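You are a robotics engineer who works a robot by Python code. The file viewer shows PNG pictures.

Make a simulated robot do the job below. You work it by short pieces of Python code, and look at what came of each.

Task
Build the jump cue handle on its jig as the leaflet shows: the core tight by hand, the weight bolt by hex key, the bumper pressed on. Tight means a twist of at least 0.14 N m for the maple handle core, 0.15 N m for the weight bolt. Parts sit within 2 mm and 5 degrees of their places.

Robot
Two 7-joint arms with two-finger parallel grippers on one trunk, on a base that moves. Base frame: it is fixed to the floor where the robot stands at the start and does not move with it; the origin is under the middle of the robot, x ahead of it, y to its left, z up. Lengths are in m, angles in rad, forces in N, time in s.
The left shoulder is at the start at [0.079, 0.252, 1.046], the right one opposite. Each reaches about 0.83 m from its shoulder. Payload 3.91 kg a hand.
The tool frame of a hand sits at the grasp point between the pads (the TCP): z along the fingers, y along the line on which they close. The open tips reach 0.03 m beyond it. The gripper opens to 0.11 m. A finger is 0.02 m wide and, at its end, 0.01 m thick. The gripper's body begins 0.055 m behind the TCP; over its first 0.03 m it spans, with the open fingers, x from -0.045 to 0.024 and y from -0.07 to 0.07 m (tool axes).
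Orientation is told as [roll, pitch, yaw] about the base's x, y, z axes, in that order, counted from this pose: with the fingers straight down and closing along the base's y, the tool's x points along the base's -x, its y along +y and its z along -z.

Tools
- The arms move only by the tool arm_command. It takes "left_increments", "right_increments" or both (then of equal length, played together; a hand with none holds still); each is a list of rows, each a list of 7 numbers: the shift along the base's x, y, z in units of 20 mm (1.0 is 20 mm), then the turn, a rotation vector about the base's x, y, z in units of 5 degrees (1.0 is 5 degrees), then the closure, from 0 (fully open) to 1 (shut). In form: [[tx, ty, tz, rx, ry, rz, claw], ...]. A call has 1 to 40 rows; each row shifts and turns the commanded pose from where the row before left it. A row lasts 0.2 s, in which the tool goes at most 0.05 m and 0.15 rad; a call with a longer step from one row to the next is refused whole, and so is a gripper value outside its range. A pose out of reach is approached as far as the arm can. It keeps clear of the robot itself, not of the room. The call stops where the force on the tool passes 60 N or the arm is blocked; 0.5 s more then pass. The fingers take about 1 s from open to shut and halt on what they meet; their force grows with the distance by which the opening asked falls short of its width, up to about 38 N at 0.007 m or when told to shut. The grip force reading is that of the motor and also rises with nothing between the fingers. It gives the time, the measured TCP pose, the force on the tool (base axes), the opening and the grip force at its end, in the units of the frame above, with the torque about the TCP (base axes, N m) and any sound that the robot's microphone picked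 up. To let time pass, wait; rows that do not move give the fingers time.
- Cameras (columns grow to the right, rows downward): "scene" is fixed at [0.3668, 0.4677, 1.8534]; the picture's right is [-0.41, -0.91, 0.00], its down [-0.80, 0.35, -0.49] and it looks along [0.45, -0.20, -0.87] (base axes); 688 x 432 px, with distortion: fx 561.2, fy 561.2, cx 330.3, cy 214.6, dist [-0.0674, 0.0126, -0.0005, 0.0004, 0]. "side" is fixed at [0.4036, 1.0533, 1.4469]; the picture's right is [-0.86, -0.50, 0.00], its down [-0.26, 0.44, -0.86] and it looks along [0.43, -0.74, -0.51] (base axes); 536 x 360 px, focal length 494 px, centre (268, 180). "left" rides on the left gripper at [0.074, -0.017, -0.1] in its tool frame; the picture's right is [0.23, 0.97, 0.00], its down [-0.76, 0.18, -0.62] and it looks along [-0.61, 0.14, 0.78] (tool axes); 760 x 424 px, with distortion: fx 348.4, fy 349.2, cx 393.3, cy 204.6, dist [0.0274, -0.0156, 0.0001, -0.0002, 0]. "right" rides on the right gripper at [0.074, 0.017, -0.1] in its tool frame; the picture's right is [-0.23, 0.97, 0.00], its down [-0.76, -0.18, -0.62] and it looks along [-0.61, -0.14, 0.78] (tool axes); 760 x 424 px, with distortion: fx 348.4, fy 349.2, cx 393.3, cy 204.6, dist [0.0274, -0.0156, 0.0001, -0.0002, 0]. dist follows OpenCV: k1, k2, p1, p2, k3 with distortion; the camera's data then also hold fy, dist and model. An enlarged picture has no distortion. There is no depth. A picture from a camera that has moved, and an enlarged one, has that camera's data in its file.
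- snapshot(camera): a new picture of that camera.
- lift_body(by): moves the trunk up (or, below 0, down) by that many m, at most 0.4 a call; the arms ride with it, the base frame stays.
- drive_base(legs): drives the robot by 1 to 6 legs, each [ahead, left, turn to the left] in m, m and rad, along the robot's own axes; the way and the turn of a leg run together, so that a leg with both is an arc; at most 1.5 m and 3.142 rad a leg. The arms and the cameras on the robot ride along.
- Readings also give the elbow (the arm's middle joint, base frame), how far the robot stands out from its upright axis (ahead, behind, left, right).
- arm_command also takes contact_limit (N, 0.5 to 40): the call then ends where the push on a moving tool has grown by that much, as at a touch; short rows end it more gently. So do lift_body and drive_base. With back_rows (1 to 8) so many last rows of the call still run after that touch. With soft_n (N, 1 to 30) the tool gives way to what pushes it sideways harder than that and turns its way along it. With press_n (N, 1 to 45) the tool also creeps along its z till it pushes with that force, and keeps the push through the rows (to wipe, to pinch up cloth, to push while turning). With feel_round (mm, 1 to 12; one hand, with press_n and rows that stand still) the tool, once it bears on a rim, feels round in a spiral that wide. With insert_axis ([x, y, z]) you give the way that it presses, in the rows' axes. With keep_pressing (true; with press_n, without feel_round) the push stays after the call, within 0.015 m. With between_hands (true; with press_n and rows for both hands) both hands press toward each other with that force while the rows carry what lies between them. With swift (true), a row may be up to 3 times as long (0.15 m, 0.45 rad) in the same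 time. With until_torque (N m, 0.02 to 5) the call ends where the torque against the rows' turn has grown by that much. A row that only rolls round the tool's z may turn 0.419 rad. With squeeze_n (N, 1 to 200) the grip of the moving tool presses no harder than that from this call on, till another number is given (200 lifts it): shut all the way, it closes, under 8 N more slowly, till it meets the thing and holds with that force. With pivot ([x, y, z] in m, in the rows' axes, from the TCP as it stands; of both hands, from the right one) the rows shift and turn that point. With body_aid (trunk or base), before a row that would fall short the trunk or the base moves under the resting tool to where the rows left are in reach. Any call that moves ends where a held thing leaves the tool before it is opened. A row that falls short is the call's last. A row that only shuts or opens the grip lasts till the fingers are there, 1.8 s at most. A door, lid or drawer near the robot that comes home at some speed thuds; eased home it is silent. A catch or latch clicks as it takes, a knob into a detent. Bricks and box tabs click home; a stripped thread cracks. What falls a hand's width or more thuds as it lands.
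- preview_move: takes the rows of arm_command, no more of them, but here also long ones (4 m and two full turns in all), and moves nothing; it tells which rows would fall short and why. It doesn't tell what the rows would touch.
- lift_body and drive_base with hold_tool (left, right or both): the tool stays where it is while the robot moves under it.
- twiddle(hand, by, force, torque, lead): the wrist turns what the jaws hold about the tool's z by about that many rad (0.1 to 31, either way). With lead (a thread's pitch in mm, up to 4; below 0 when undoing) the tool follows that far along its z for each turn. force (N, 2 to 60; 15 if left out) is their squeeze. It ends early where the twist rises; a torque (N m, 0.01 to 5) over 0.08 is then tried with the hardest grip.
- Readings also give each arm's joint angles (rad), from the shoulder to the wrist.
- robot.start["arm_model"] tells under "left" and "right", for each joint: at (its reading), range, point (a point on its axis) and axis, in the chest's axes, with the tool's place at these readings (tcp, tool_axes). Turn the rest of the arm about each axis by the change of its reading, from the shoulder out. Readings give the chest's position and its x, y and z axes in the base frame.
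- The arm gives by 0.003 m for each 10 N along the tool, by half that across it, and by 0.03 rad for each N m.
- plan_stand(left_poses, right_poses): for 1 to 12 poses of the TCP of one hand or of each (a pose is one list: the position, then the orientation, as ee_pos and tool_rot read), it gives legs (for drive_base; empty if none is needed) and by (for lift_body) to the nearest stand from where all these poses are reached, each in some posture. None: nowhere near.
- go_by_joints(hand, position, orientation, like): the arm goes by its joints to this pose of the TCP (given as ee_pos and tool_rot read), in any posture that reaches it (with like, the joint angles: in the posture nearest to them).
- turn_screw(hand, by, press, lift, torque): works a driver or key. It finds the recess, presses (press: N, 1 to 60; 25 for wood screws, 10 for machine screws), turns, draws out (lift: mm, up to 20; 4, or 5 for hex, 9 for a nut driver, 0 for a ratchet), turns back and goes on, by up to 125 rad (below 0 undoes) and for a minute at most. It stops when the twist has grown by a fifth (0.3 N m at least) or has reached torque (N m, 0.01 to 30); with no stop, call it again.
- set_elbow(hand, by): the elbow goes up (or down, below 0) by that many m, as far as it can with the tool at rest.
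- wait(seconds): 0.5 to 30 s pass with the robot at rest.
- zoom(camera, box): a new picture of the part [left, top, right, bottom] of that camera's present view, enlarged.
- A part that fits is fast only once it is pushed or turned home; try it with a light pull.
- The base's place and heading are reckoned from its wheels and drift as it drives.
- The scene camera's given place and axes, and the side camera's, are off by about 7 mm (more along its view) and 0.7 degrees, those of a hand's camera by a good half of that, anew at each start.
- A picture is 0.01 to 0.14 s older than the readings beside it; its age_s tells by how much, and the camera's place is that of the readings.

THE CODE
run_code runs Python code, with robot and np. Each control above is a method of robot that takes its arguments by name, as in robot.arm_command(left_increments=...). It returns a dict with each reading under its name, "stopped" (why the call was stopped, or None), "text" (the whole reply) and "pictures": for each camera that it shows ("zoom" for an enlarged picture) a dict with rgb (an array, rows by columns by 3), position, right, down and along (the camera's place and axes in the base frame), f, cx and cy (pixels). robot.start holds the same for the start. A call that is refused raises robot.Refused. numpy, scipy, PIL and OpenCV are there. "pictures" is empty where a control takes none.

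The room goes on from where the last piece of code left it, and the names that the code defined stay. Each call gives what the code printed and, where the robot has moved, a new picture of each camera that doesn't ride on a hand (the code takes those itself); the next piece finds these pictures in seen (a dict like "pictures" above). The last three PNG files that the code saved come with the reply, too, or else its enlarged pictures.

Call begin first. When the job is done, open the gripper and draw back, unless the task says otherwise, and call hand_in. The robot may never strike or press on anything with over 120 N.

Request:
begin()

```text
The code runs in /workdir/runs/start0.
t: 0.0
left_ee_pos: [0.3997, 0.2738, 1.0874]
left_tool_rot: [0.0, 0.001, 0.0]
left_force: [0.3, 0.7, 0.5]
left_ft_torque: [0.03, 0.05, -0.01]
left_width: 0.11
left_finger_force: 0.1
left_joint angles: [0.342, 2.37, 0.641, 2.007, -0.756, 1.471, -2.384]
left_elbow: [0.164, 0.4729, 1.2828]
right_ee_pos: [0.2833, -0.0945, 1.078]
right_tool_rot: [-0.001, -0.001, -0.002]
right_force: [-0.6, -0.7, 0.0]
right_ft_torque: [0.0, 0.0, 0.02]
right_width: 0.11
right_finger_force: 0.0
right_joint angles: [2.328, 0.349, -0.902, 2.217, -0.948, 2.011, -1.072]
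right_elbow: [0.3935, -0.3437, 1.1213]
trunk travel left (down, up): [-0.308, 0.206]
robot x, y, heading: [0.0006, -0.0011, 0.001]
stands out: [0.468, 0.314, 0.551, 0.416]
chest position: [0.0629, -0.0012, 1.058]
chest axes: [[0.8369, 0.0, -0.5474], [0.0, 1.0, 0.0], [0.5474, 0.0, 0.8369]]
at 0 s; pictures: scene, side
```

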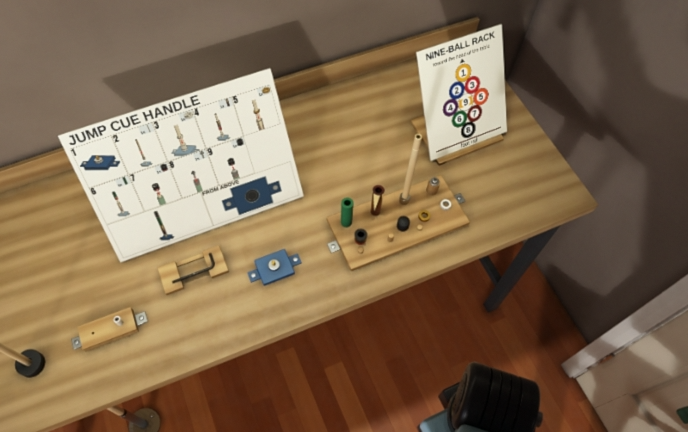

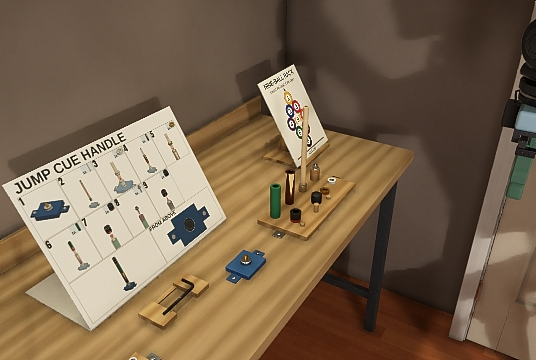

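```python
from PIL import Image
import json
def save(p,name):
    Image.fromarray(np.asarray(p['rgb']).astype('uint8')).save(name)
print(robot.start.keys())
print(robot.start['arm_model'])
r=robot.zoom(camera='scene',box=[50,60,310,270]); save(r['pictures']['zoom'],'a.png')
print({k:(v if k!='rgb' else v.shape) for k,v in r['pictures']['zoom'].items()})
r=robot.zoom(camera='scene',box=[320,120,480,280]); save(r['pictures']['zoom'],'b.png')
r=robot.zoom(camera='side',box=[0,100,240,335]); save(r['pictures']['zoom'],'c.png')
```

```text
dict_keys(['stopped', 'text', 't', 'left_ee_pos', 'left_tool_rot', 'left_force', 'left_ft_torque', 'left_width', 'left_finger_force', 'left_joint angles', 'left_elbow', 'right_ee_pos', 'right_tool_rot', 'right_force', 'right_ft_torque', 'right_width', 'right_finger_force', 'right_joint angles', 'right_elbow', 'trunk travel left (down, up)', 'robot x, y, heading', 'stands out', 'chest position', 'chest axes', 'pictures', 'arm_model'])
{'left': {'at': [0.34243, 2.37103, 0.64123, 2.00748, -0.7566, 1.47201, -2.38395], 'range': [[-1.15192, 2.96706], [-0.40143, 2.56563], [-2.56563, 2.56563], [0.03491, 2.51327], [-2.86234, 2.86234], [-2.00713, 2.00713], [-3.00197, 3.00197]], 'point': [[0.02, 0.182, 0.0], [0.02, 0.252, 0.0], [-0.0041, 0.3215, 0.0675], [-0.0417, 0.471, 0.2448], [0.0243, 0.4172, 0.3024], [0.162, 0.2744, 0.3679], [0.1921, 0.2744, 0.3219]], 'axis': [[0.0, -1.0, 0.0], [0.9419, 0.0, 0.3358], [0.2409, -0.6966, -0.6758], [0.7509, 0.5749, -0.3249], [-0.6591, 0.6836, -0.3136], [0.5748, 0.7267, 0.3761], [-0.5477, 0.0001, 0.8367]], 'slides': [False, False, False, False, False, False, False], 'tcp': [0.266, 0.2744, 0.2089], 'tool_axes': [[-0.8367, -0.0004, -0.5477], [-0.0003, 1.0, -0.0003], [0.5477, -0.0001, -0.8367]]}, 'right': {'at': [2.32775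, 0.34837, -0.90199, 2.21639, -0.94789, 2.00992, -1.07163], 'range': [[-1.15192, 2.96706], [-0.40143, 2.56563], [-2.56563, 2.56563], [0.03491, 2.51327], [-2.86234, 2.86234], [-2.00713, 2.00713], [-3.00197, 3.00197]], 'point': [[0.02, -0.182, 0.0], [0.02, -0.252, 0.0], [0.0882, -0.2861, 0.0644], [0.2405, -0.3435, 0.2338], [0.1941, -0.2603, 0.2724], [0.0697, -0.0943, 0.2972], [0.0998, -0.0943, 0.2512]], 'axis': [[0.0, -1.0, 0.0], [0.6867, 0.0, -0.727], [0.6833, -0.3414, 0.6454], [-0.6926, -0.5829, 0.425], [-0.5957, 0.7944, 0.1186], [-0.7344, -0.4789, -0.481], [0.5477, 0.0004, -0.8367]], 'slides': [False, False, False, False, False, False, False], 'tcp': [0.1737, -0.0942, 0.1382], 'tool_axes': [[-0.8367, -0.0002, -0.5477], [-0.0004, 1.0, 0.0002], [0.5477, 0.0004, -0.8367]]}}
{'position': array([0.3668, 0.4677, 1.8534]), 'right': array([-0.4065, -0.9136,  0.    ]), 'down': array([-0.7954,  0.3539, -0.4919]), 'along': array([ 0.4494, -0.2   , -0.8706]), 'f': 1134.2, 'cx': 654.0, 'cy': 319.0, 'age_s': 0.061, 'rgb': (433, 688, 3)}
at 0 s; pictures: a.png, b.png, c.png
```

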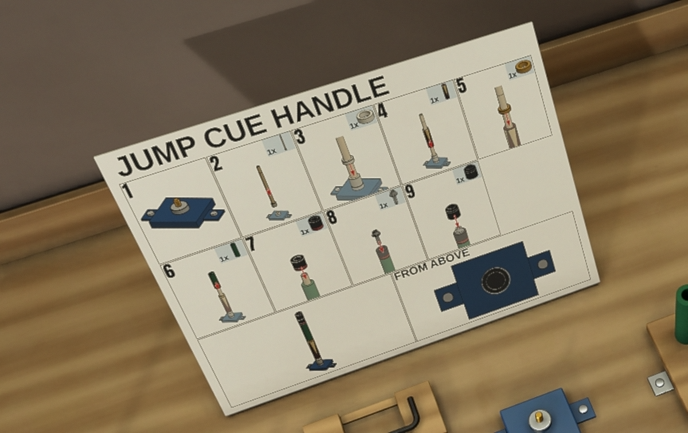

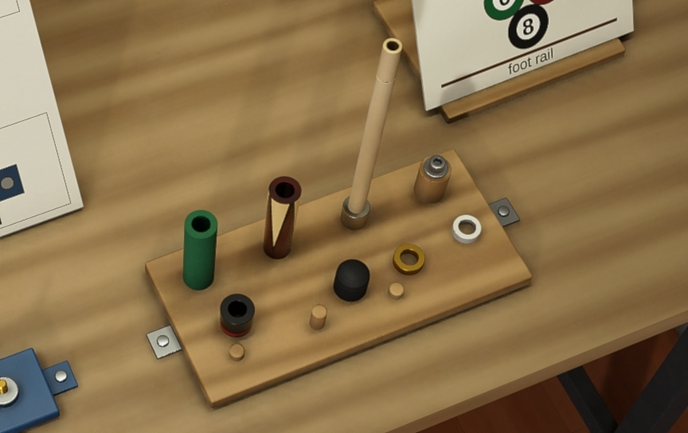

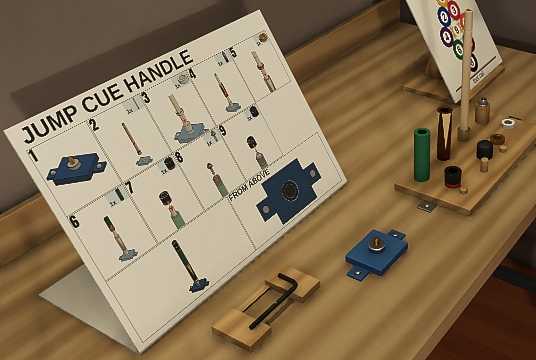

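```python
def z(cam,box,name=None):
    r=robot.zoom(camera=cam,box=box); p=r['pictures']['zoom']
    if name: save(p,name)
    return p
def montage(ps,name,cols=2):
    ims=[np.asarray(p['rgb']).astype('uint8') if isinstance(p,dict) else p for p in ps]
    h=max(i.shape[0] for i in ims); w=max(i.shape[1] for i in ims)
    rows=(len(ims)+cols-1)//cols
    M=np.zeros((rows*h,cols*w,3),'uint8')
    for k,i in enumerate(ims):
        M[(k//cols)*h:(k//cols)*h+i.shape[0],(k%cols)*w:(k%cols)*w+i.shape[1]]=i
    Image.fromarray(M).save(name)
ps=[z('scene',b) for b in ([70,115,170,190],[150,95,250,170],[200,75,300,150],[80,165,180,240])]
montage(ps,'a.png')
ps=[z('scene',b) for b in ([150,140,250,215],[120,195,220,270],[195,155,305,230],[230,230,320,295])]
montage(ps,'b.png')
```

```text
at 0 s; pictures: a.png, b.png
```

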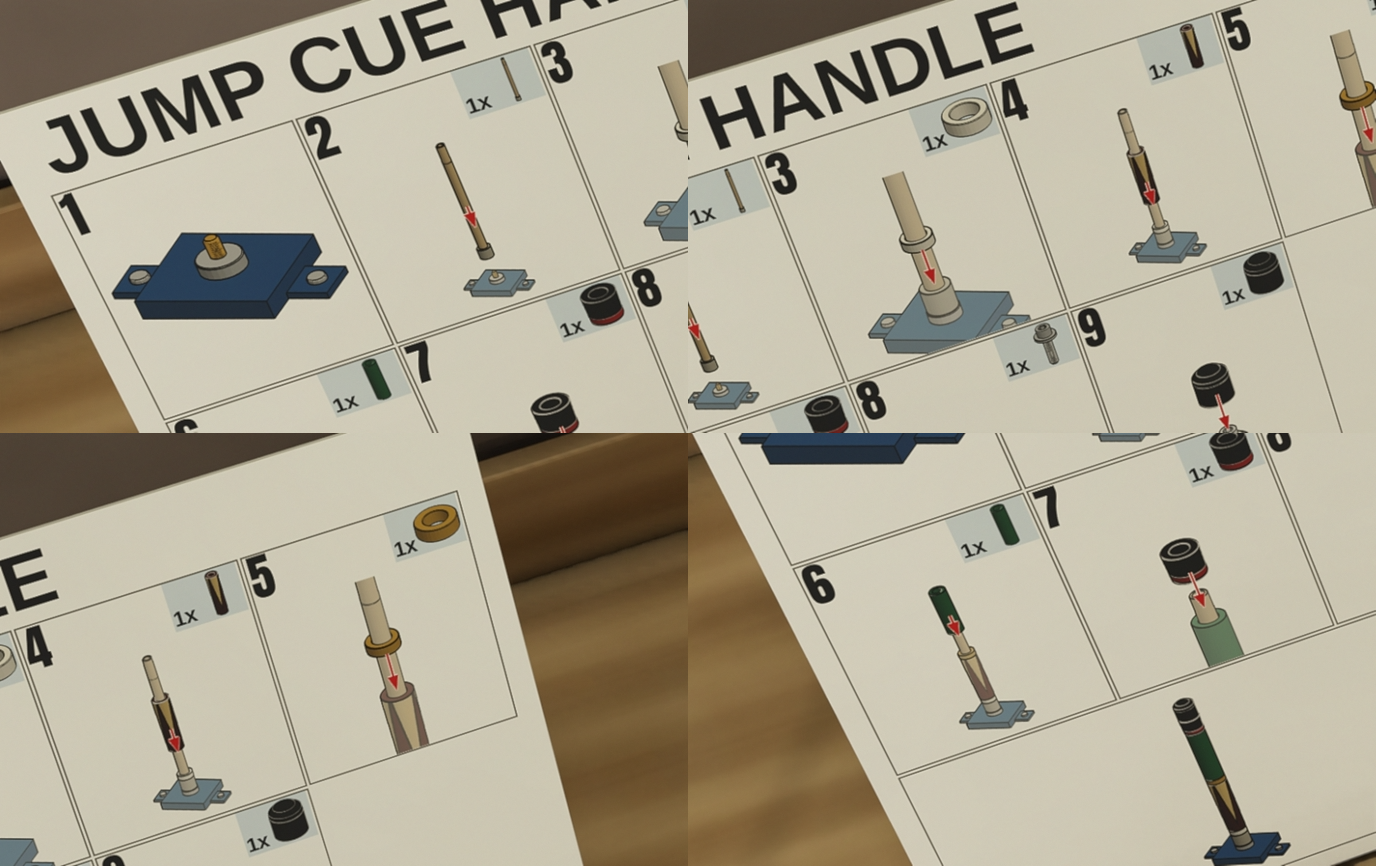

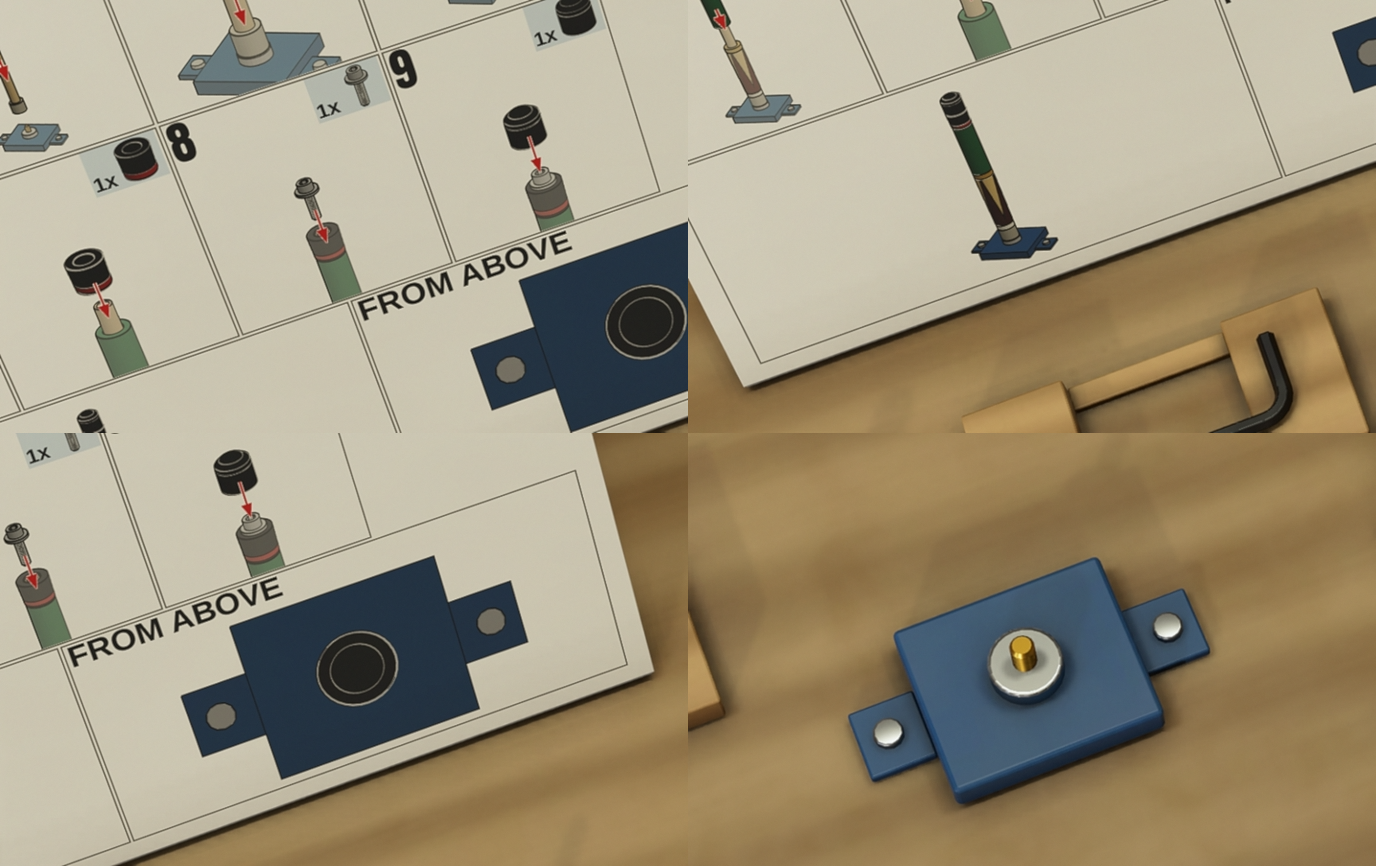

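```python
ps=[z('scene',b) for b in ([325,175,405,255],[385,160,475,240],[150,235,240,305],[60,295,160,360])]
montage(ps,'a.png')
ps=[z('side',b) for b in ([255,160,325,235],[290,150,360,215],[130,265,220,335],[210,235,280,295])]
montage(ps,'b.png')
```

```text
at 0 s; pictures: a.png, b.png
```

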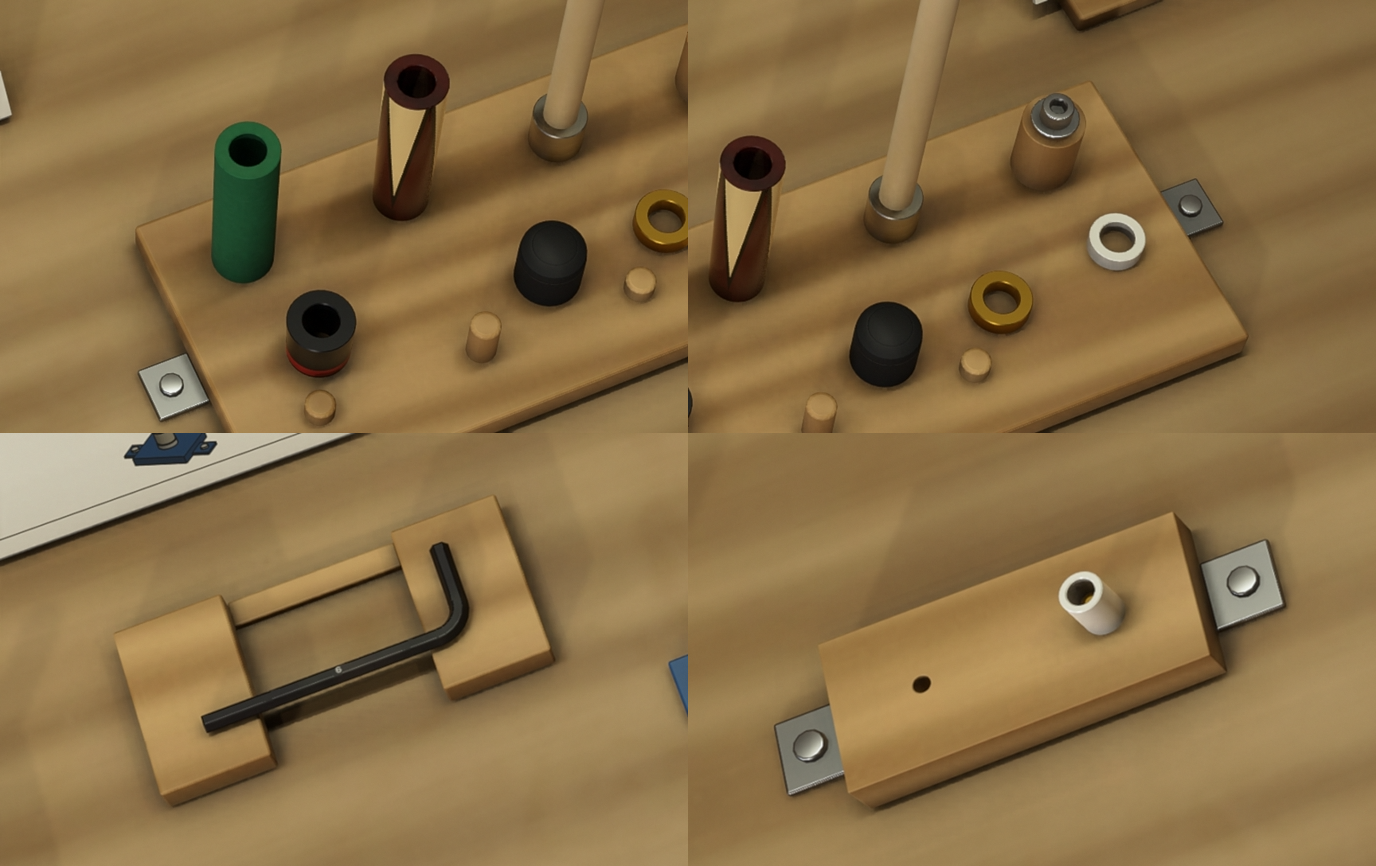

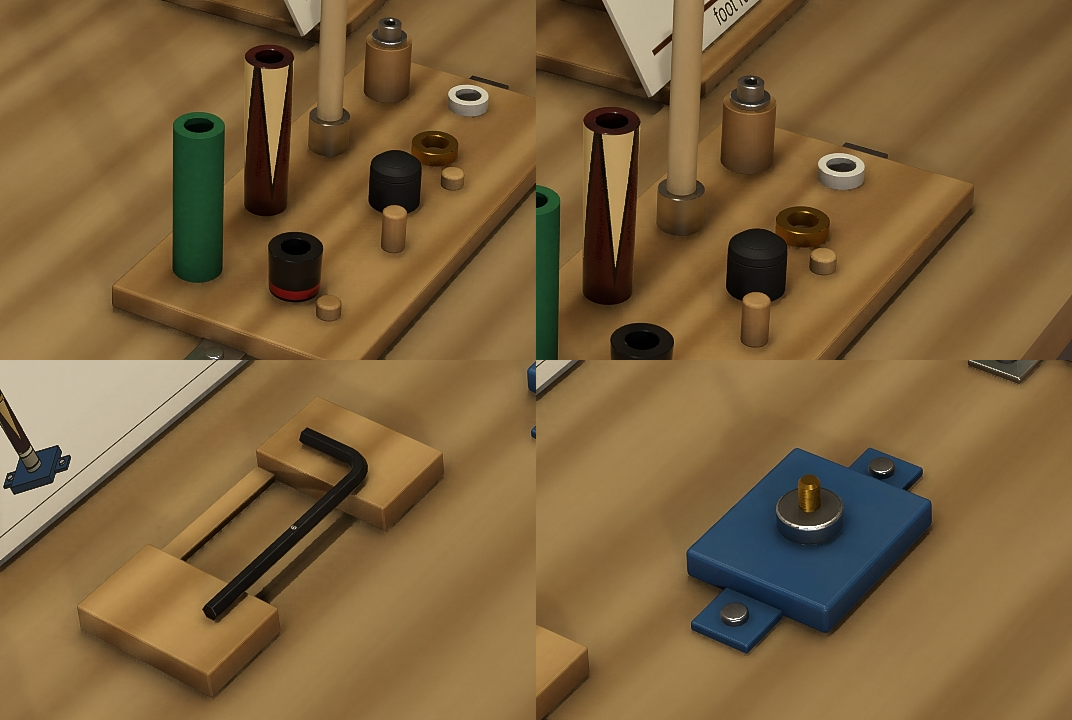

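```python
import cv2
from scipy.spatial.transform import Rotation as Rot
np.set_printoptions(precision=4,suppress=True,linewidth=160)
def ray(p,u,v):
    f=p['f']; fy=p.get('fy',f)
    if p.get('dist') is not None and np.any(p.get('dist')):
        K=np.array([[f,0,p['cx']],[0,fy,p['cy']],[0,0,1.]])
        x,y=cv2.undistortPoints(np.array([[[u,v]]],float),K,np.array(p['dist'],float))[0,0]
    else:
        x=(u-p['cx'])/f; y=(v-p['cy'])/fy
    d=np.array(p['along'])+x*np.array(p['right'])+y*np.array(p['down'])
    return np.array(p['position'],float),d/np.linalg.norm(d)
def tri(obs):
    A=np.zeros((3,3));b=np.zeros(3);rs=[ray(*o) for o in obs]
    for o,d in rs:
        M=np.eye(3)-np.outer(d,d);A+=M;b+=M@o
    X=np.linalg.solve(A,b)
    return X,[round(float(np.linalg.norm(np.cross(X-o,d)))*1000,2) for o,d in rs]
def onz(p,u,v,zz):
    o,d=ray(p,u,v);return o+d*(zz-o[2])/d[2]
def proj(p,X):
    d=np.array(X,float)-np.array(p['position'])
    c=np.array([d@np.array(p['right']),d@np.array(p['down']),d@np.array(p['along'])])
    f=p['f']; fy=p.get('fy',f)
    if p.get('dist') is not None and np.any(p.get('dist')):
        K=np.array([[f,0,p['cx']],[0,fy,p['cy']],[0,0,1.]])
        return cv2.projectPoints(c[None],np.zeros(3),np.zeros(3),K,np.array(p['dist'],float))[0][0,0]
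    return np.array([p['cx']+f*c[0]/c[2],p['cy']+fy*c[1]/c[2]])
S=[z('scene',b) for b in ([325,175,405,255],[385,160,475,240],[150,235,240,305],[60,295,160,360],[230,230,320,295],[320,120,480,280])]
D=[z('side',b) for b in ([255,160,325,235],[290,150,360,215],[130,265,220,335],[210,235,280,295],[0,100,240,335])]
pts={'green top':[(S[0],247,150),(D[0],199,125)],
'fore top':[(S[0],416,81),(D[0],269,56)],
'cap top':[(S[0],321,320),(D[0],295,246)],
'bumper top':[(S[0],552,243),(D[0],396,163)],
'brass':[(S[1],1001-688,296),(D[1],802-536,220)],
'white':[(S[1],1116-688,237),(D[1],841-536,165)],
'bolt':[(S[1],1058-688,106),(D[1],751-536,81)],
'core top':[(S[5],392,46),(D[4],467,12)],
'pin top':[(S[4],1022-688,646-433),(D[3],808-536,481-360)],
'jig screwL':[(S[4],888-688,732-433),(D[3],734-536,612-360)],
'jig screwR':[(S[4],1167-688,626-433),(D[3],881-536,465-360)],
'key dot':[(S[2],338,670-433),(D[2],293,527-360)],
'key long end':[(S[2],205,724-433),(D[2],209,612-360)],
'key short end':[(S[2],439,547-433),(D[2],304,435-360)],
}
for k,v in pts.items(): print(k,*tri(v))
print(onz(S[3],921-688,684-433,0.83))
print({k:(v if k!='rgb' else v.shape) for k,v in robot.start['pictures']['scene'].items()})
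```

```text
green top [0.8905 0.1936 0.8514] [4.71, 4.71]
fore top [0.8904 0.1218 0.8547] [4.65, 4.65]
cap top [0.8407 0.1834 0.791 ] [3.95, 3.95]
bumper top [0.8347 0.0828 0.7873] [5.2, 5.2]
brass [0.8362 0.0277 0.7697] [4.38, 4.38]
white [ 0.8418 -0.0299  0.769 ] [4.45, 4.45]
bolt [ 0.889  -0.0221  0.8067] [4.81, 4.81]
core top [0.8936 0.0472 0.994 ] [4.28, 4.28]
pin top [0.8573 0.3767 0.7876] [3.79, 3.79]
jig screwL [0.8575 0.4243 0.764 ] [3.85, 3.85]
jig screwR [0.8567 0.3294 0.762 ] [3.85, 3.85]
key dot [0.9037 0.5373 0.779 ] [4.11, 4.11]
key long end [0.9041 0.5841 0.7768] [4.11, 4.11]
key short end [0.9361 0.4917 0.7741] [4.43, 4.43]
[0.8425 0.749  0.83  ]
{'position': array([0.3668, 0.4677, 1.8534]), 'right': array([-0.4065, -0.9136,  0.    ]), 'down': array([-0.7954,  0.3539, -0.4919]), 'along': array([ 0.4494, -0.2   , -0.8706]), 'f': 561.2, 'cx': 330.3, 'cy': 214.6, 'fy': 561.2, 'dist': array([-0.0674,  0.0126, -0.0005,  0.0004,  0.    ]), 'model': 'radial', 'age_s': 0.061, 'rgb': (432, 688, 3)}
at 0 s; pictures: 029_zoom.png, 030_zoom.png, 031_zoom.png
```

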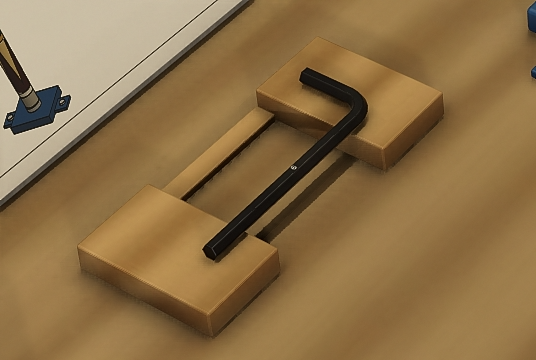

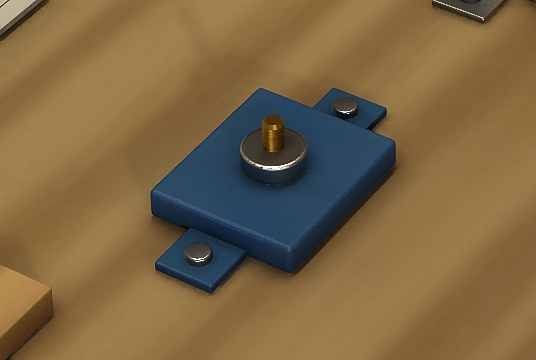

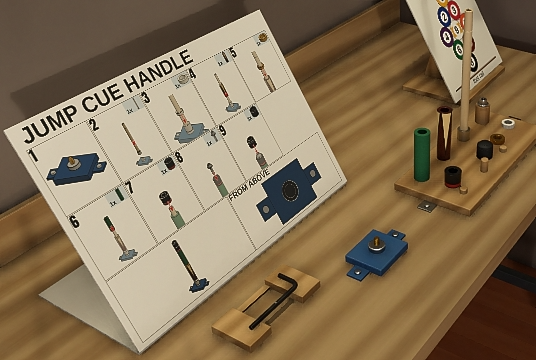

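```python
sc=robot.start['pictures']['scene']; sd=robot.start['pictures']['side']
for uv in [(597,208),(340,312),(60,425),(120,261),(303,197),(30,362)]:
    print(uv,onz(sc,*uv,0.755))
print('leaflet top', tri([(sc,59,134),(sd,2,184)]), tri([(sc,271,69),(sd,170,106)]))
print('rack top', tri([(sc,417,52),(sd,256,80)]), tri([(sc,501,24),(sd,296,65)]))
def snap(c,name=None):
    r=robot.snapshot(camera=c); p=r['pictures'][c]
    if name: save(p,name)
    return p
pl=snap('left');pr=snap('right')
montage([pl,pr],'a.png',1)
print({k:(v if k!='rgb' else v.shape) for k,v in pl.items()})
p=z('side',[440,0,536,220],'b.png')
R0=np.diag([-1.,1,-1])
def rpy2R(r): return Rot.from_euler('xyz',r).as_matrix()@R0
def R2rpy(R): return Rot.from_matrix(R@R0.T).as_euler('xyz')
def Rtilt(theta,head,up=True):
    # fingers lean by theta from straight down toward heading head; camera on the upper side if up
    R=Rot.from_euler('z',head,degrees=True).as_matrix()@Rot.from_euler('y',-theta,degrees=True).as_matrix()@R0
    if up: R=R@Rot.from_euler('z',180,degrees=True).as_matrix()
    return R
print(Rtilt(50,0))
```

```text
(597, 208) [ 0.7006 -0.3512  0.755 ]
(340, 312) [0.716  0.2905 0.755 ]
(60, 425) [0.7235 0.8696 0.755 ]
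(120, 261) [1.0135 0.6792 0.755 ]
(303, 197) [1.0015 0.2537 0.755 ]
(30, 362) [0.8685 0.9018 0.755 ]
leaflet top (array([1.1506, 0.6684, 1.026 ]), [7.23, 7.23]) (array([1.1436, 0.2471, 1.0196]), [7.28, 7.28])
rack top (array([ 1.0929, -0.0571,  0.9965]), [1.93, 1.93]) (array([ 1.0936, -0.2783,  0.9838]), [11.55, 11.55])
{'position': array([0.3265, 0.2567, 1.1882]), 'right': array([-0.2283,  0.9736, -0.0011]), 'down': array([0.7618, 0.1792, 0.6225]), 'along': array([ 0.6063,  0.1413, -0.7826]), 'f': 348.4, 'cx': 393.3, 'cy': 204.6, 'fy': 349.2, 'dist': array([ 0.0274, -0.0156,  0.0001, -0.0002,  0.    ]), 'model': 'radial', 'age_s': 0.025, 'rgb': (424, 760, 3)}
[[ 0.6428  0.      0.766 ]
 [ 0.     -1.      0.    ]
 [ 0.766   0.     -0.6428]]
at 0 s; pictures: a.png, b.png
```

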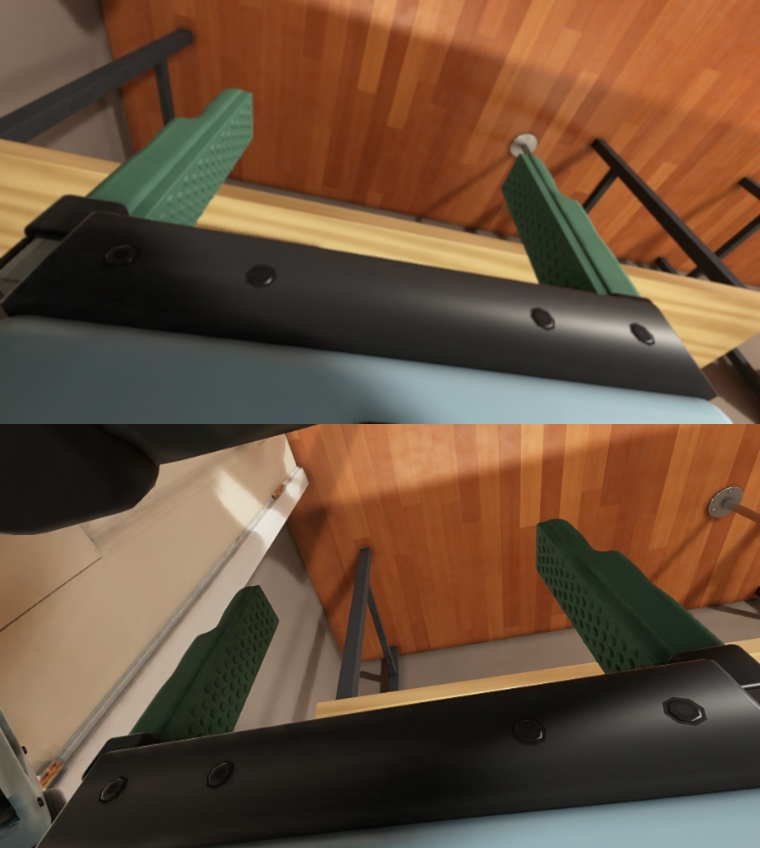

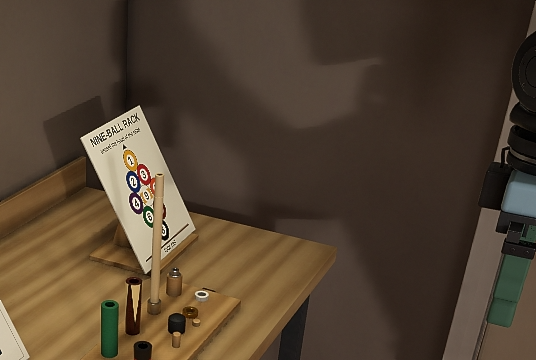

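```python
print(onz(sc,145,422,0.0), onz(sc,492,308,0.0), onz(pl,523,146,0.0), onz(pl,597,143,0),onz(pl,185,36,0))
ST=dict(robot.start)
def upd(r):
    global ST
    for k,v in r.items():
        if k!='pictures': ST[k]=v
    return r
def pose(h):
    return np.array(ST[h+'_ee_pos'],float), rpy2R(ST[h+'_tool_rot'])
def P6(p,R): return [float(x) for x in list(p)+list(R2rpy(R))]
AM=robot.start['arm_model']
def fk_chest(h,q):
    m=AM[h]; T=np.eye(4); pts=[]
    for i in range(7):
        a=np.array(m['axis'][i]);a=a/np.linalg.norm(a);p=np.array(m['point'][i])
        pts.append(T[:3,:3]@p+T[:3,3])
        Rr=Rot.from_rotvec(a*(q[i]-m['at'][i])).as_matrix()
        Ti=np.eye(4);Ti[:3,:3]=Rr;Ti[:3,3]=p-Rr@p
        T=T@Ti
    return T[:3,:3]@np.array(m['tcp'])+T[:3,3], T[:3,:3]@np.array(m['tool_axes']).T, pts
def chest():
    return np.array(ST['chest position']),np.array(ST['chest axes']).T
c,C=chest()
for h in ('left','right'):
    p,R,pts=fk_chest(h,ST[h+'_joint angles']); print(c+C@p, C@R, [c+C@x for x in pts])
for name,kw in {
 'L':dict(left_poses=[P6([0.857,0.377,1.05],Rtilt(0,0)),P6([0.857,0.377,0.80],Rtilt(50,0)),P6([0.857,0.377,1.05],Rtilt(50,0)),P6([0.84,-0.03,0.78],Rtilt(50,0)),P6([0.9,0.54,0.79],Rtilt(0,0))]),
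 'R':dict(right_poses=[P6([0.857,0.377,1.05],Rtilt(0,0)),P6([0.857,0.377,0.80],Rtilt(50,0)),P6([0.857,0.377,1.05],Rtilt(50,0)),P6([0.84,-0.03,0.78],Rtilt(50,0))]),
}.items():
    r=robot.plan_stand(**kw); print(name,r['text'])
```

```text
[0.8704 0.8892 0.    ] [ 0.7519 -0.3214  0.    ] [0.8546 0.8895 0.    ] [0.7799 1.1555 0.    ] [ 0.7419 -0.3158  0.    ]
[0.4001 0.2732 1.0871] [[-1.     -0.0012  0.0004]
 [-0.0011  1.     -0.0024]
 [-0.0004 -0.0024 -1.    ]] [array([0.0796, 0.1808, 1.0471]), array([0.0796, 0.2508, 1.0471]), array([0.0964, 0.3204, 1.1167]), array([0.1621, 0.4701, 1.2854]), array([0.2489, 0.4163, 1.2976]), array([0.4001, 0.2736, 1.2771]), array([0.4001, 0.2735, 1.2221])]
[ 0.284  -0.0958  1.0786] [[-1.     -0.0004  0.0016]
 [-0.0003  1.     -0.0006]
 [-0.0016 -0.0006 -1.    ]] [array([ 0.0796, -0.1832,  1.0471]), array([ 0.0796, -0.2532,  1.0471]), array([ 0.1719, -0.2874,  1.0636]), array([ 0.3921, -0.3449,  1.1221]), array([ 0.3744, -0.2617,  1.1798]), array([ 0.2838, -0.0957,  1.2685]), array([ 0.2839, -0.0957,  1.2136])]
L legs: [[0.375, 0.075, 0.0]]
by: 0.0
R legs: [[0.375, 0.375, 0.0]]
by: 0.0
at 0 s; pictures: scene, side
```

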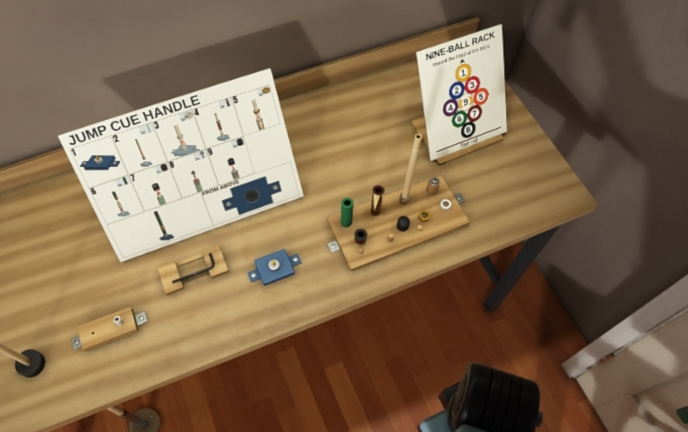

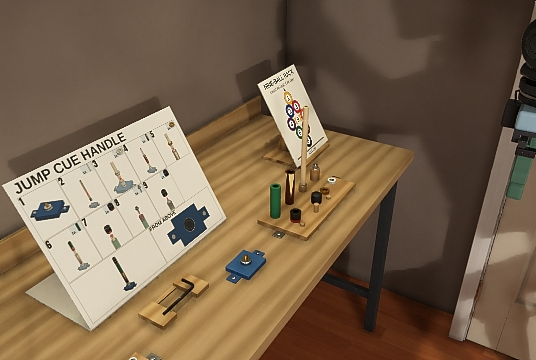

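```python
def show(r,keys=None):
    print(r['text'] if keys is None else {k:r.get(k) for k in keys})
r=upd(robot.drive_base(legs=[[0.0,0.35,0.0],[0.33,0.0,0.0]]))
print(r['text']); print(r.keys(), r['pictures'].keys())
```

```text
t: 5.7
left_ee_pos: [0.7205, 0.625, 1.0859]
left_tool_rot: [0.0, 0.001, 0.002]
left_force: [0.3, 0.1, -0.3]
left_ft_torque: [-0.03, -0.01, 0.02]
left_width: 0.11
left_finger_force: 0.2
left_joint angles: [0.342, 2.372, 0.641, 2.007, -0.757, 1.471, -2.384]
left_elbow: [0.4817, 0.8224, 1.2852]
right_ee_pos: [0.6041, 0.2551, 1.0776]
right_tool_rot: [-0.001, -0.001, 0.0]
right_force: [0.8, 0.9, 0.6]
right_ft_torque: [0.0, 0.04, 0.0]
right_width: 0.11
right_finger_force: 0.1
right_joint angles: [2.328, 0.349, -0.902, 2.217, -0.948, 2.011, -1.072]
right_elbow: [0.7122, 0.0061, 1.1202]
trunk travel left (down, up): [-0.308, 0.206]
robot x, y, heading: [0.3218, 0.3468, 0.005]
stands out: [0.469, 0.314, 0.551, 0.416]
chest position: [0.3838, 0.3485, 1.0576]
chest axes: [[0.8367, 0.0012, -0.5477], [-0.0014, 1.0, 0.0], [0.5477, 0.0008, 0.8367]]
dict_keys(['stopped', 'text', 't', 'left_ee_pos', 'left_tool_rot', 'left_force', 'left_ft_torque', 'left_width', 'left_finger_force', 'left_joint angles', 'left_elbow', 'right_ee_pos', 'right_tool_rot', 'right_force', 'right_ft_torque', 'right_width', 'right_finger_force', 'right_joint angles', 'right_elbow', 'trunk travel left (down, up)', 'robot x, y, heading', 'stands out', 'chest position', 'chest axes', 'pictures']) dict_keys([])
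at 6 s; pictures: scene, side
```

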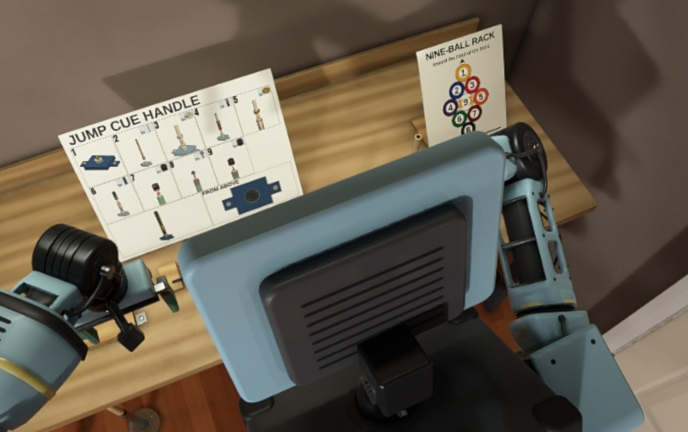

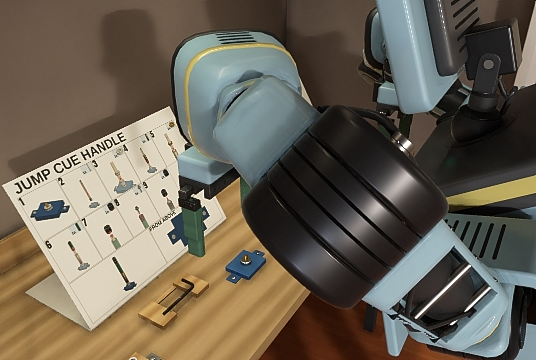

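```python
from scipy.optimize import least_squares
def ik(h,p,R,q0,w=0.003,ch=None):
    c,C=ch if ch is not None else chest()
    pc=C.T@(np.array(p)-c);Rc=C.T@R
    rg=np.array(AM[h]['range']);q0=np.clip(np.array(q0,float),rg[:,0]+1e-3,rg[:,1]-1e-3)
    def f(q):
        a,b,_=fk_chest(h,q)
        return np.r_[(a-pc),0.2*Rot.from_matrix(b@Rc.T).as_rotvec(),w*(q-q0)]
    s=least_squares(f,q0,bounds=(rg[:,0],rg[:,1]),max_nfev=60)
    e=np.linalg.norm(s.fun[:6]); el=c+C@fk_chest(h,s.x)[2][3]
    return s.x,e,el
def ikall(h,p,R,n=12,seed=0,ch=None):
    rs=np.random.RandomState(seed);rg=np.array(AM[h]['range']);out=[]
    for i in range(n):
        q,e,el=ik(h,p,R,rs.uniform(rg[:,0],rg[:,1]),w=0.0003,ch=ch)
        if e<1e-3: out.append((round(float(np.min(np.minimum(q-rg[:,0],rg[:,1]-q))),2),q.round(2),el.round(2)))
    return sorted(out,key=lambda x:-x[0])
def rows_to(h,p,R,claw,vmax=0.03,wmax=0.12,start=None,nmin=1):
    p0,Ra=start if start is not None else pose(h)
    dp=np.array(p,float)-p0; rv=Rot.from_matrix(R@Ra.T).as_rotvec()
    n=int(max(nmin,np.ceil(np.linalg.norm(dp)/vmax),np.ceil(np.linalg.norm(rv)/wmax)))
    return [[float(x) for x in list(dp/n/0.02)+list(np.degrees(rv/n)/5)+[claw]] for _ in range(n)]
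CLAW={'left':0.0,'right':0.0}
def brief(r,h):
    print(h,'t',r['t'],'stop',r['stopped'],'pos',np.array(r[h+'_ee_pos']),'rpy',np.array(r[h+'_tool_rot']),'F',r[h+'_force'],'T',r[h+'_ft_torque'],'w',r[h+'_width'],'ff',r[h+'_finger_force'])
    for l in r['text'].split('\n'):
        if not l.startswith(('t:','left_','right_','trunk','robot x','stands out','chest')): print('   >>',l)
def cmd(h,rows,quiet=False,**kw):
    r=upd(robot.arm_command(**{h+'_increments':rows},**kw)); CLAW[h]=rows[-1][6]
    if not quiet or r['stopped']: brief(r,h)
    return r
def move(h,p,R=None,claw=None,vmax=0.03,wmax=0.12,quiet=False,**kw):
    if R is None: R=pose(h)[1]
    if claw is None: claw=CLAW[h]
    rows=rows_to(h,p,R,claw,vmax,wmax)
    for i in range(0,len(rows),40):
        r=cmd(h,rows[i:i+40],quiet=quiet,**kw)
        if r['stopped']: break
    return r
import time
t=time.time()
for nm,p,R in [('jig top down cam far',[0.857,0.377,1.02],Rtilt(0,0)),('jig top down cam near',[0.857,0.377,1.02],Rtilt(0,0,False)),('jig tilt',[0.857,0.377,0.8],Rtilt(50,20)),('jig tilt hi',[0.857,0.377,1.02],Rtilt(50,20)),('white tilt',[0.84,-0.03,0.78],Rtilt(50,0))]:
    print(nm)
    for o in ikall('right',p,R)[:6]: print('  ',*o)
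print(time.time()-t)
```

```text
jig top down cam far
   0.03 [ 2.25  0.01 -1.18  1.22  1.53 -1.97 -1.92] [0.73 0.12 1.09]
   0.0 [ 2.22 -0.   -1.13  1.22 -1.66  2.01  1.22] [0.73 0.13 1.08]
   0.0 [ 2.22 -0.   -1.13  1.22  1.48 -2.01 -1.93] [0.73 0.13 1.08]
jig top down cam near
   0.31 [ 2.66  0.04 -1.83  1.22 -1.01  1.54 -2.04] [0.7  0.11 1.2 ]
   0.0 [ 2.22 -0.   -1.13  1.22  1.48 -2.01  1.22] [0.73 0.13 1.08]
   0.0 [ 2.22 -0.   -1.13  1.22  1.48 -2.01  1.22] [0.73 0.13 1.08]
   0.0 [ 2.22 -0.   -1.13  1.22 -1.66  2.01 -1.93] [0.73 0.13 1.08]
   0.0 [ 2.22 -0.   -1.13  1.22  1.48 -2.01  1.22] [0.73 0.13 1.08]
jig tilt
   0.58 [ 1.62  0.31 -1.41  1.93  0.29 -1.39 -1.94] [0.68 0.02 0.89]
   0.53 [ 1.23  0.16 -0.99  1.93  0.07 -1.47 -2.38] [0.62 0.07 0.79]
   0.5 [ 1.14  0.1  -0.9   1.93  0.01 -1.48 -2.49] [0.59 0.09 0.77]
   0.22 [ 0.95 -0.09 -0.69  1.93 -0.14 -1.46 -2.78] [0.54 0.14 0.75]
   0.0 [ 0.79 -0.31 -0.51  1.93  2.86  1.4   0.07] [0.49 0.21 0.75]
   0.0 [ 1.61  0.31 -1.39  1.93 -2.86  1.4   1.19] [0.68 0.02 0.88]
jig tilt hi
   0.19 [ 1.85  0.14 -0.96  1.97  0.6  -1.82 -2.19] [0.72 0.07 0.96]
   0.17 [ 1.82  0.12 -0.93  1.97  0.56 -1.84 -2.22] [0.72 0.08 0.95]
   0.13 [ 1.77  0.08 -0.88  1.97  0.51 -1.87 -2.28] [0.72 0.09 0.94]
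   0.02 [ 1.56 -0.14 -0.66  1.97  0.2  -1.99 -2.6 ] [0.69 0.16 0.88]
   0.0 [ 1.61 -0.08 -0.71  1.97 -2.86  1.97  0.62] [0.7  0.14 0.9 ]
white tilt
   0.34 [ 1.03  1.34 -0.84  2.18  0.39 -0.87 -1.99] [ 0.46 -0.22  0.97]
   0.34 [ 0.82  1.27 -0.58  2.18  0.42 -0.9  -2.1 ] [ 0.45 -0.22  0.94]
   0.34 [ 0.73  1.23 -0.46  2.18  0.44 -0.93 -2.17] [ 0.45 -0.21  0.93]
   0.34 [ 1.    1.33 -0.8   2.18  0.4  -0.87 -2.01] [ 0.46 -0.22  0.96]
   0.31 [ 0.76 -0.09  0.5   2.18  0.25 -1.52  2.68] [0.49 0.11 0.72]
   0.2 [ 0.54  0.89 -0.08  2.18 -2.66  1.1   0.57] [ 0.42 -0.16  0.83]
6.314630031585693
at 6 s; pictures: none, as the robot has not moved
```

```python
r=upd(robot.lift_body(by=0.13)); print(r['text'])
```

```text
t: 7.9
left_ee_pos: [0.7211, 0.623, 1.2151]
left_tool_rot: [0.0, 0.002, 0.002]
left_force: [0.6, 0.0, 0.6]
left_ft_torque: [0.02, 0.02, 0.02]
left_width: 0.11
left_finger_force: 0.1
left_joint angles: [0.037, 2.368, 0.724, 1.922, -0.808, 1.503, -2.382]
left_elbow: [0.4813, 0.8191, 1.4049]
right_ee_pos: [0.6046, 0.2539, 1.2078]
right_tool_rot: [0.001, -0.001, 0.0]
right_force: [-0.1, -0.1, 0.1]
right_ft_torque: [0.0, -0.02, -0.01]
right_width: 0.11
right_finger_force: 0.1
right_joint angles: [2.142, 0.387, -0.955, 2.159, -1.007, 2.011, -1.185]
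right_elbow: [0.6853, -0.008, 1.249]
trunk travel left (down, up): [-0.438, 0.076]
robot x, y, heading: [0.3222, 0.3468, 0.005]
stands out: [0.453, 0.28, 0.551, 0.427]
chest position: [0.3541, 0.3492, 1.1856]
chest axes: [[0.9237, 0.0013, -0.3832], [-0.0015, 1.0, -0.0001], [0.3832, 0.0006, 0.9237]]
at 8 s; pictures: scene, side
```

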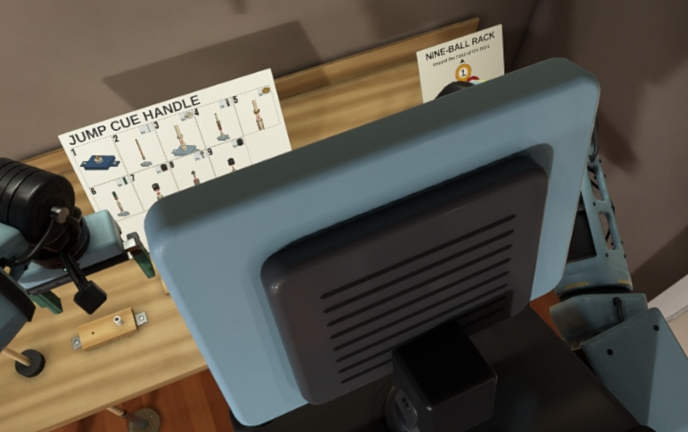

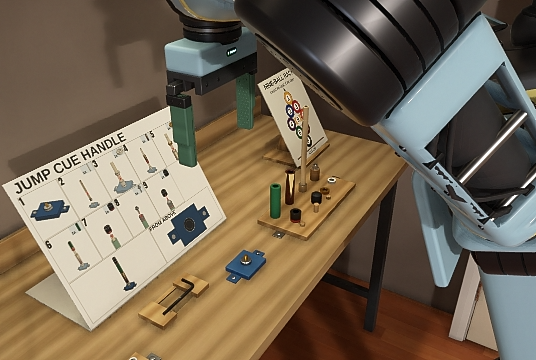

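```python
rows=rows_to('right',[0.77,0.33,0.98],Rtilt(0,0,False),0.0)
print(robot.preview_move(right_increments=rows)['text'])
r=move('right',[0.77,0.33,0.98],Rtilt(0,0,False))
print(r['text']); print(r['pictures'].keys())
pr=snap('right'); pl=snap('left'); montage([pr,pl],'a.png',1)
```

```text
every row is in reach
right t 10.4 stop None pos [0.7691 0.3309 0.9797] rpy [-0.001 -0.001  0.   ] F [0.1, -0.3, 0.3] T [-0.01, -0.03, 0.01] w 0.11 ff 0.1
   >> right joints allow a turn about the tool's z of: [4.712, -1.222]
t: 10.4
left_ee_pos: [0.7206, 0.6227, 1.216]
left_tool_rot: [0.0, -0.001, 0.002]
left_force: [0.9, 0.4, 0.0]
left_ft_torque: [-0.03, -0.01, 0.01]
left_width: 0.11
left_finger_force: 0.1
left_joint angles: [0.026, 2.361, 0.737, 1.923, -0.815, 1.508, -2.375]
left_elbow: [0.4792, 0.8197, 1.4049]
right_ee_pos: [0.7691, 0.3309, 0.9797]
right_tool_rot: [-0.001, -0.001, 0.0]
right_force: [0.1, -0.3, 0.3]
right_ft_torque: [-0.01, -0.03, 0.01]
right_width: 0.11
right_finger_force: 0.1
right_joint angles: [1.934, 0.295, -1.566, 1.735, -1.599, 1.571, -1.702]
right_elbow: [0.6978, 0.031, 1.1724]
right joints allow a turn about the tool's z of: [4.712, -1.222]
trunk travel left (down, up): [-0.438, 0.076]
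robot x, y, heading: [0.3221, 0.3468, 0.005]
stands out: [0.494, 0.28, 0.552, 0.374]
chest position: [0.3537, 0.3486, 1.1859]
chest axes: [[0.9248, 0.0014, -0.3804], [-0.0015, 1.0, 0.0001], [0.3804, 0.0005, 0.9248]]
dict_keys([])
at 10 s; pictures: scene, side, a.png
```

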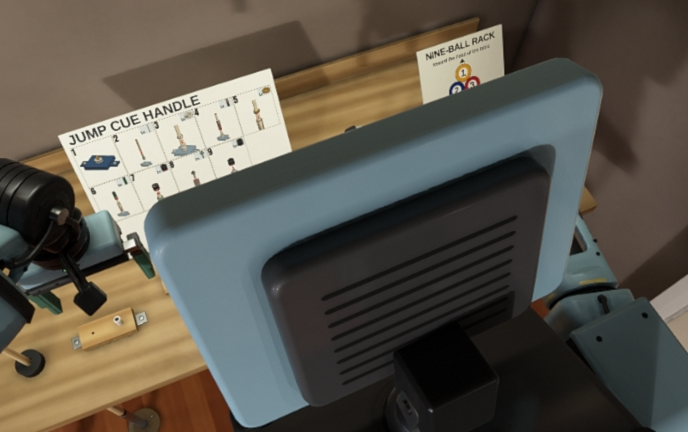

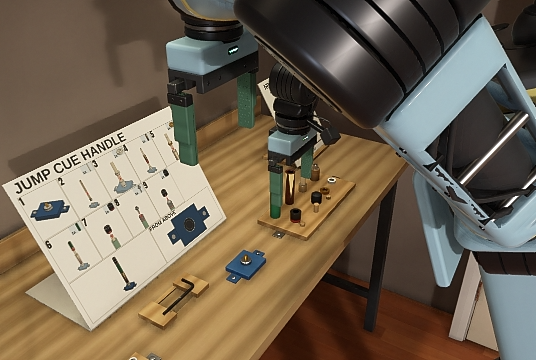

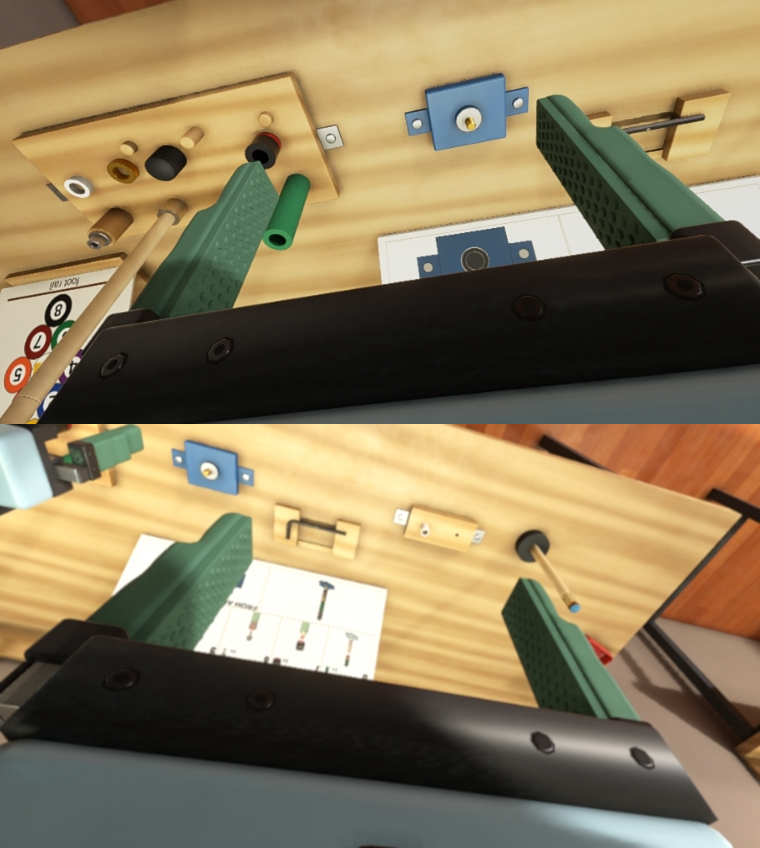

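```python
def zat(cam,X,half,p=None):
    # zoom on world point X; half = half width in m
    if p is None: p=snap(cam)
    u,v=proj(p,X); d=(np.array(X)-p['position'])@p['along']
    H,W=p['rgb'].shape[:2]
    hw=max(half*p['f']/d,W/12); hh=hw*H/W
    box=[max(0,u-hw),max(0,v-hh),min(W,u+hw),min(H,v+hh)]
    q=dict(z(cam,[int(round(b)) for b in box]))
    if cam in('left','right'): q['hand']=cam; q['pose']=pose(cam)
    return q
JIG=np.array([0.857,0.377,0.775])
p=zat('side',pose('right')[0]+[0,0,0.08],0.2); save(p,'b.png')
VR=[]
def view(h,X,Rm,dist,half=0.07):
    r=move(h,np.array(X)-Rm[:,2]*dist,Rm,quiet=True,vmax=0.03,wmax=0.14)
    r=upd(robot.wait(seconds=0.5))
    print(np.array(ST[h+'_ee_pos'])-(np.array(X)-Rm[:,2]*dist),ST[h+'_joint angles'],ST[h+'_elbow'])
    return zat(h,X,half)
for yaw,d in [(40,0.12),(0,0.09),(-60,0.12),(-120,0.10)]:
    VR.append(view('right',JIG,Rtilt(0,yaw,False),d))
montage(VR,'a.png')
```

```text
[ 0.0035 -0.0011  0.0004] [1.819, 0.04, -1.644, 1.155, -1.667, 1.447, -2.71] [0.7064, 0.1162, 1.1298]
[-0.0021  0.0008 -0.0005] [1.758, 0.035, -1.651, 1.148, -1.724, 1.408, -2.009] [0.7006, 0.114, 1.1108]
[-0.0003 -0.0006  0.0002] [1.78, 0.045, -1.585, 1.175, -1.731, 1.482, -0.955] [0.6997, 0.1101, 1.1173]
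[-0.0006  0.0009 -0.001 ] [1.719, 0.037, -1.553, 1.148, -1.792, 1.477, 0.072] [0.694, 0.1132, 1.0973]
at 19 s; pictures: scene, side, b.png, a.png
```

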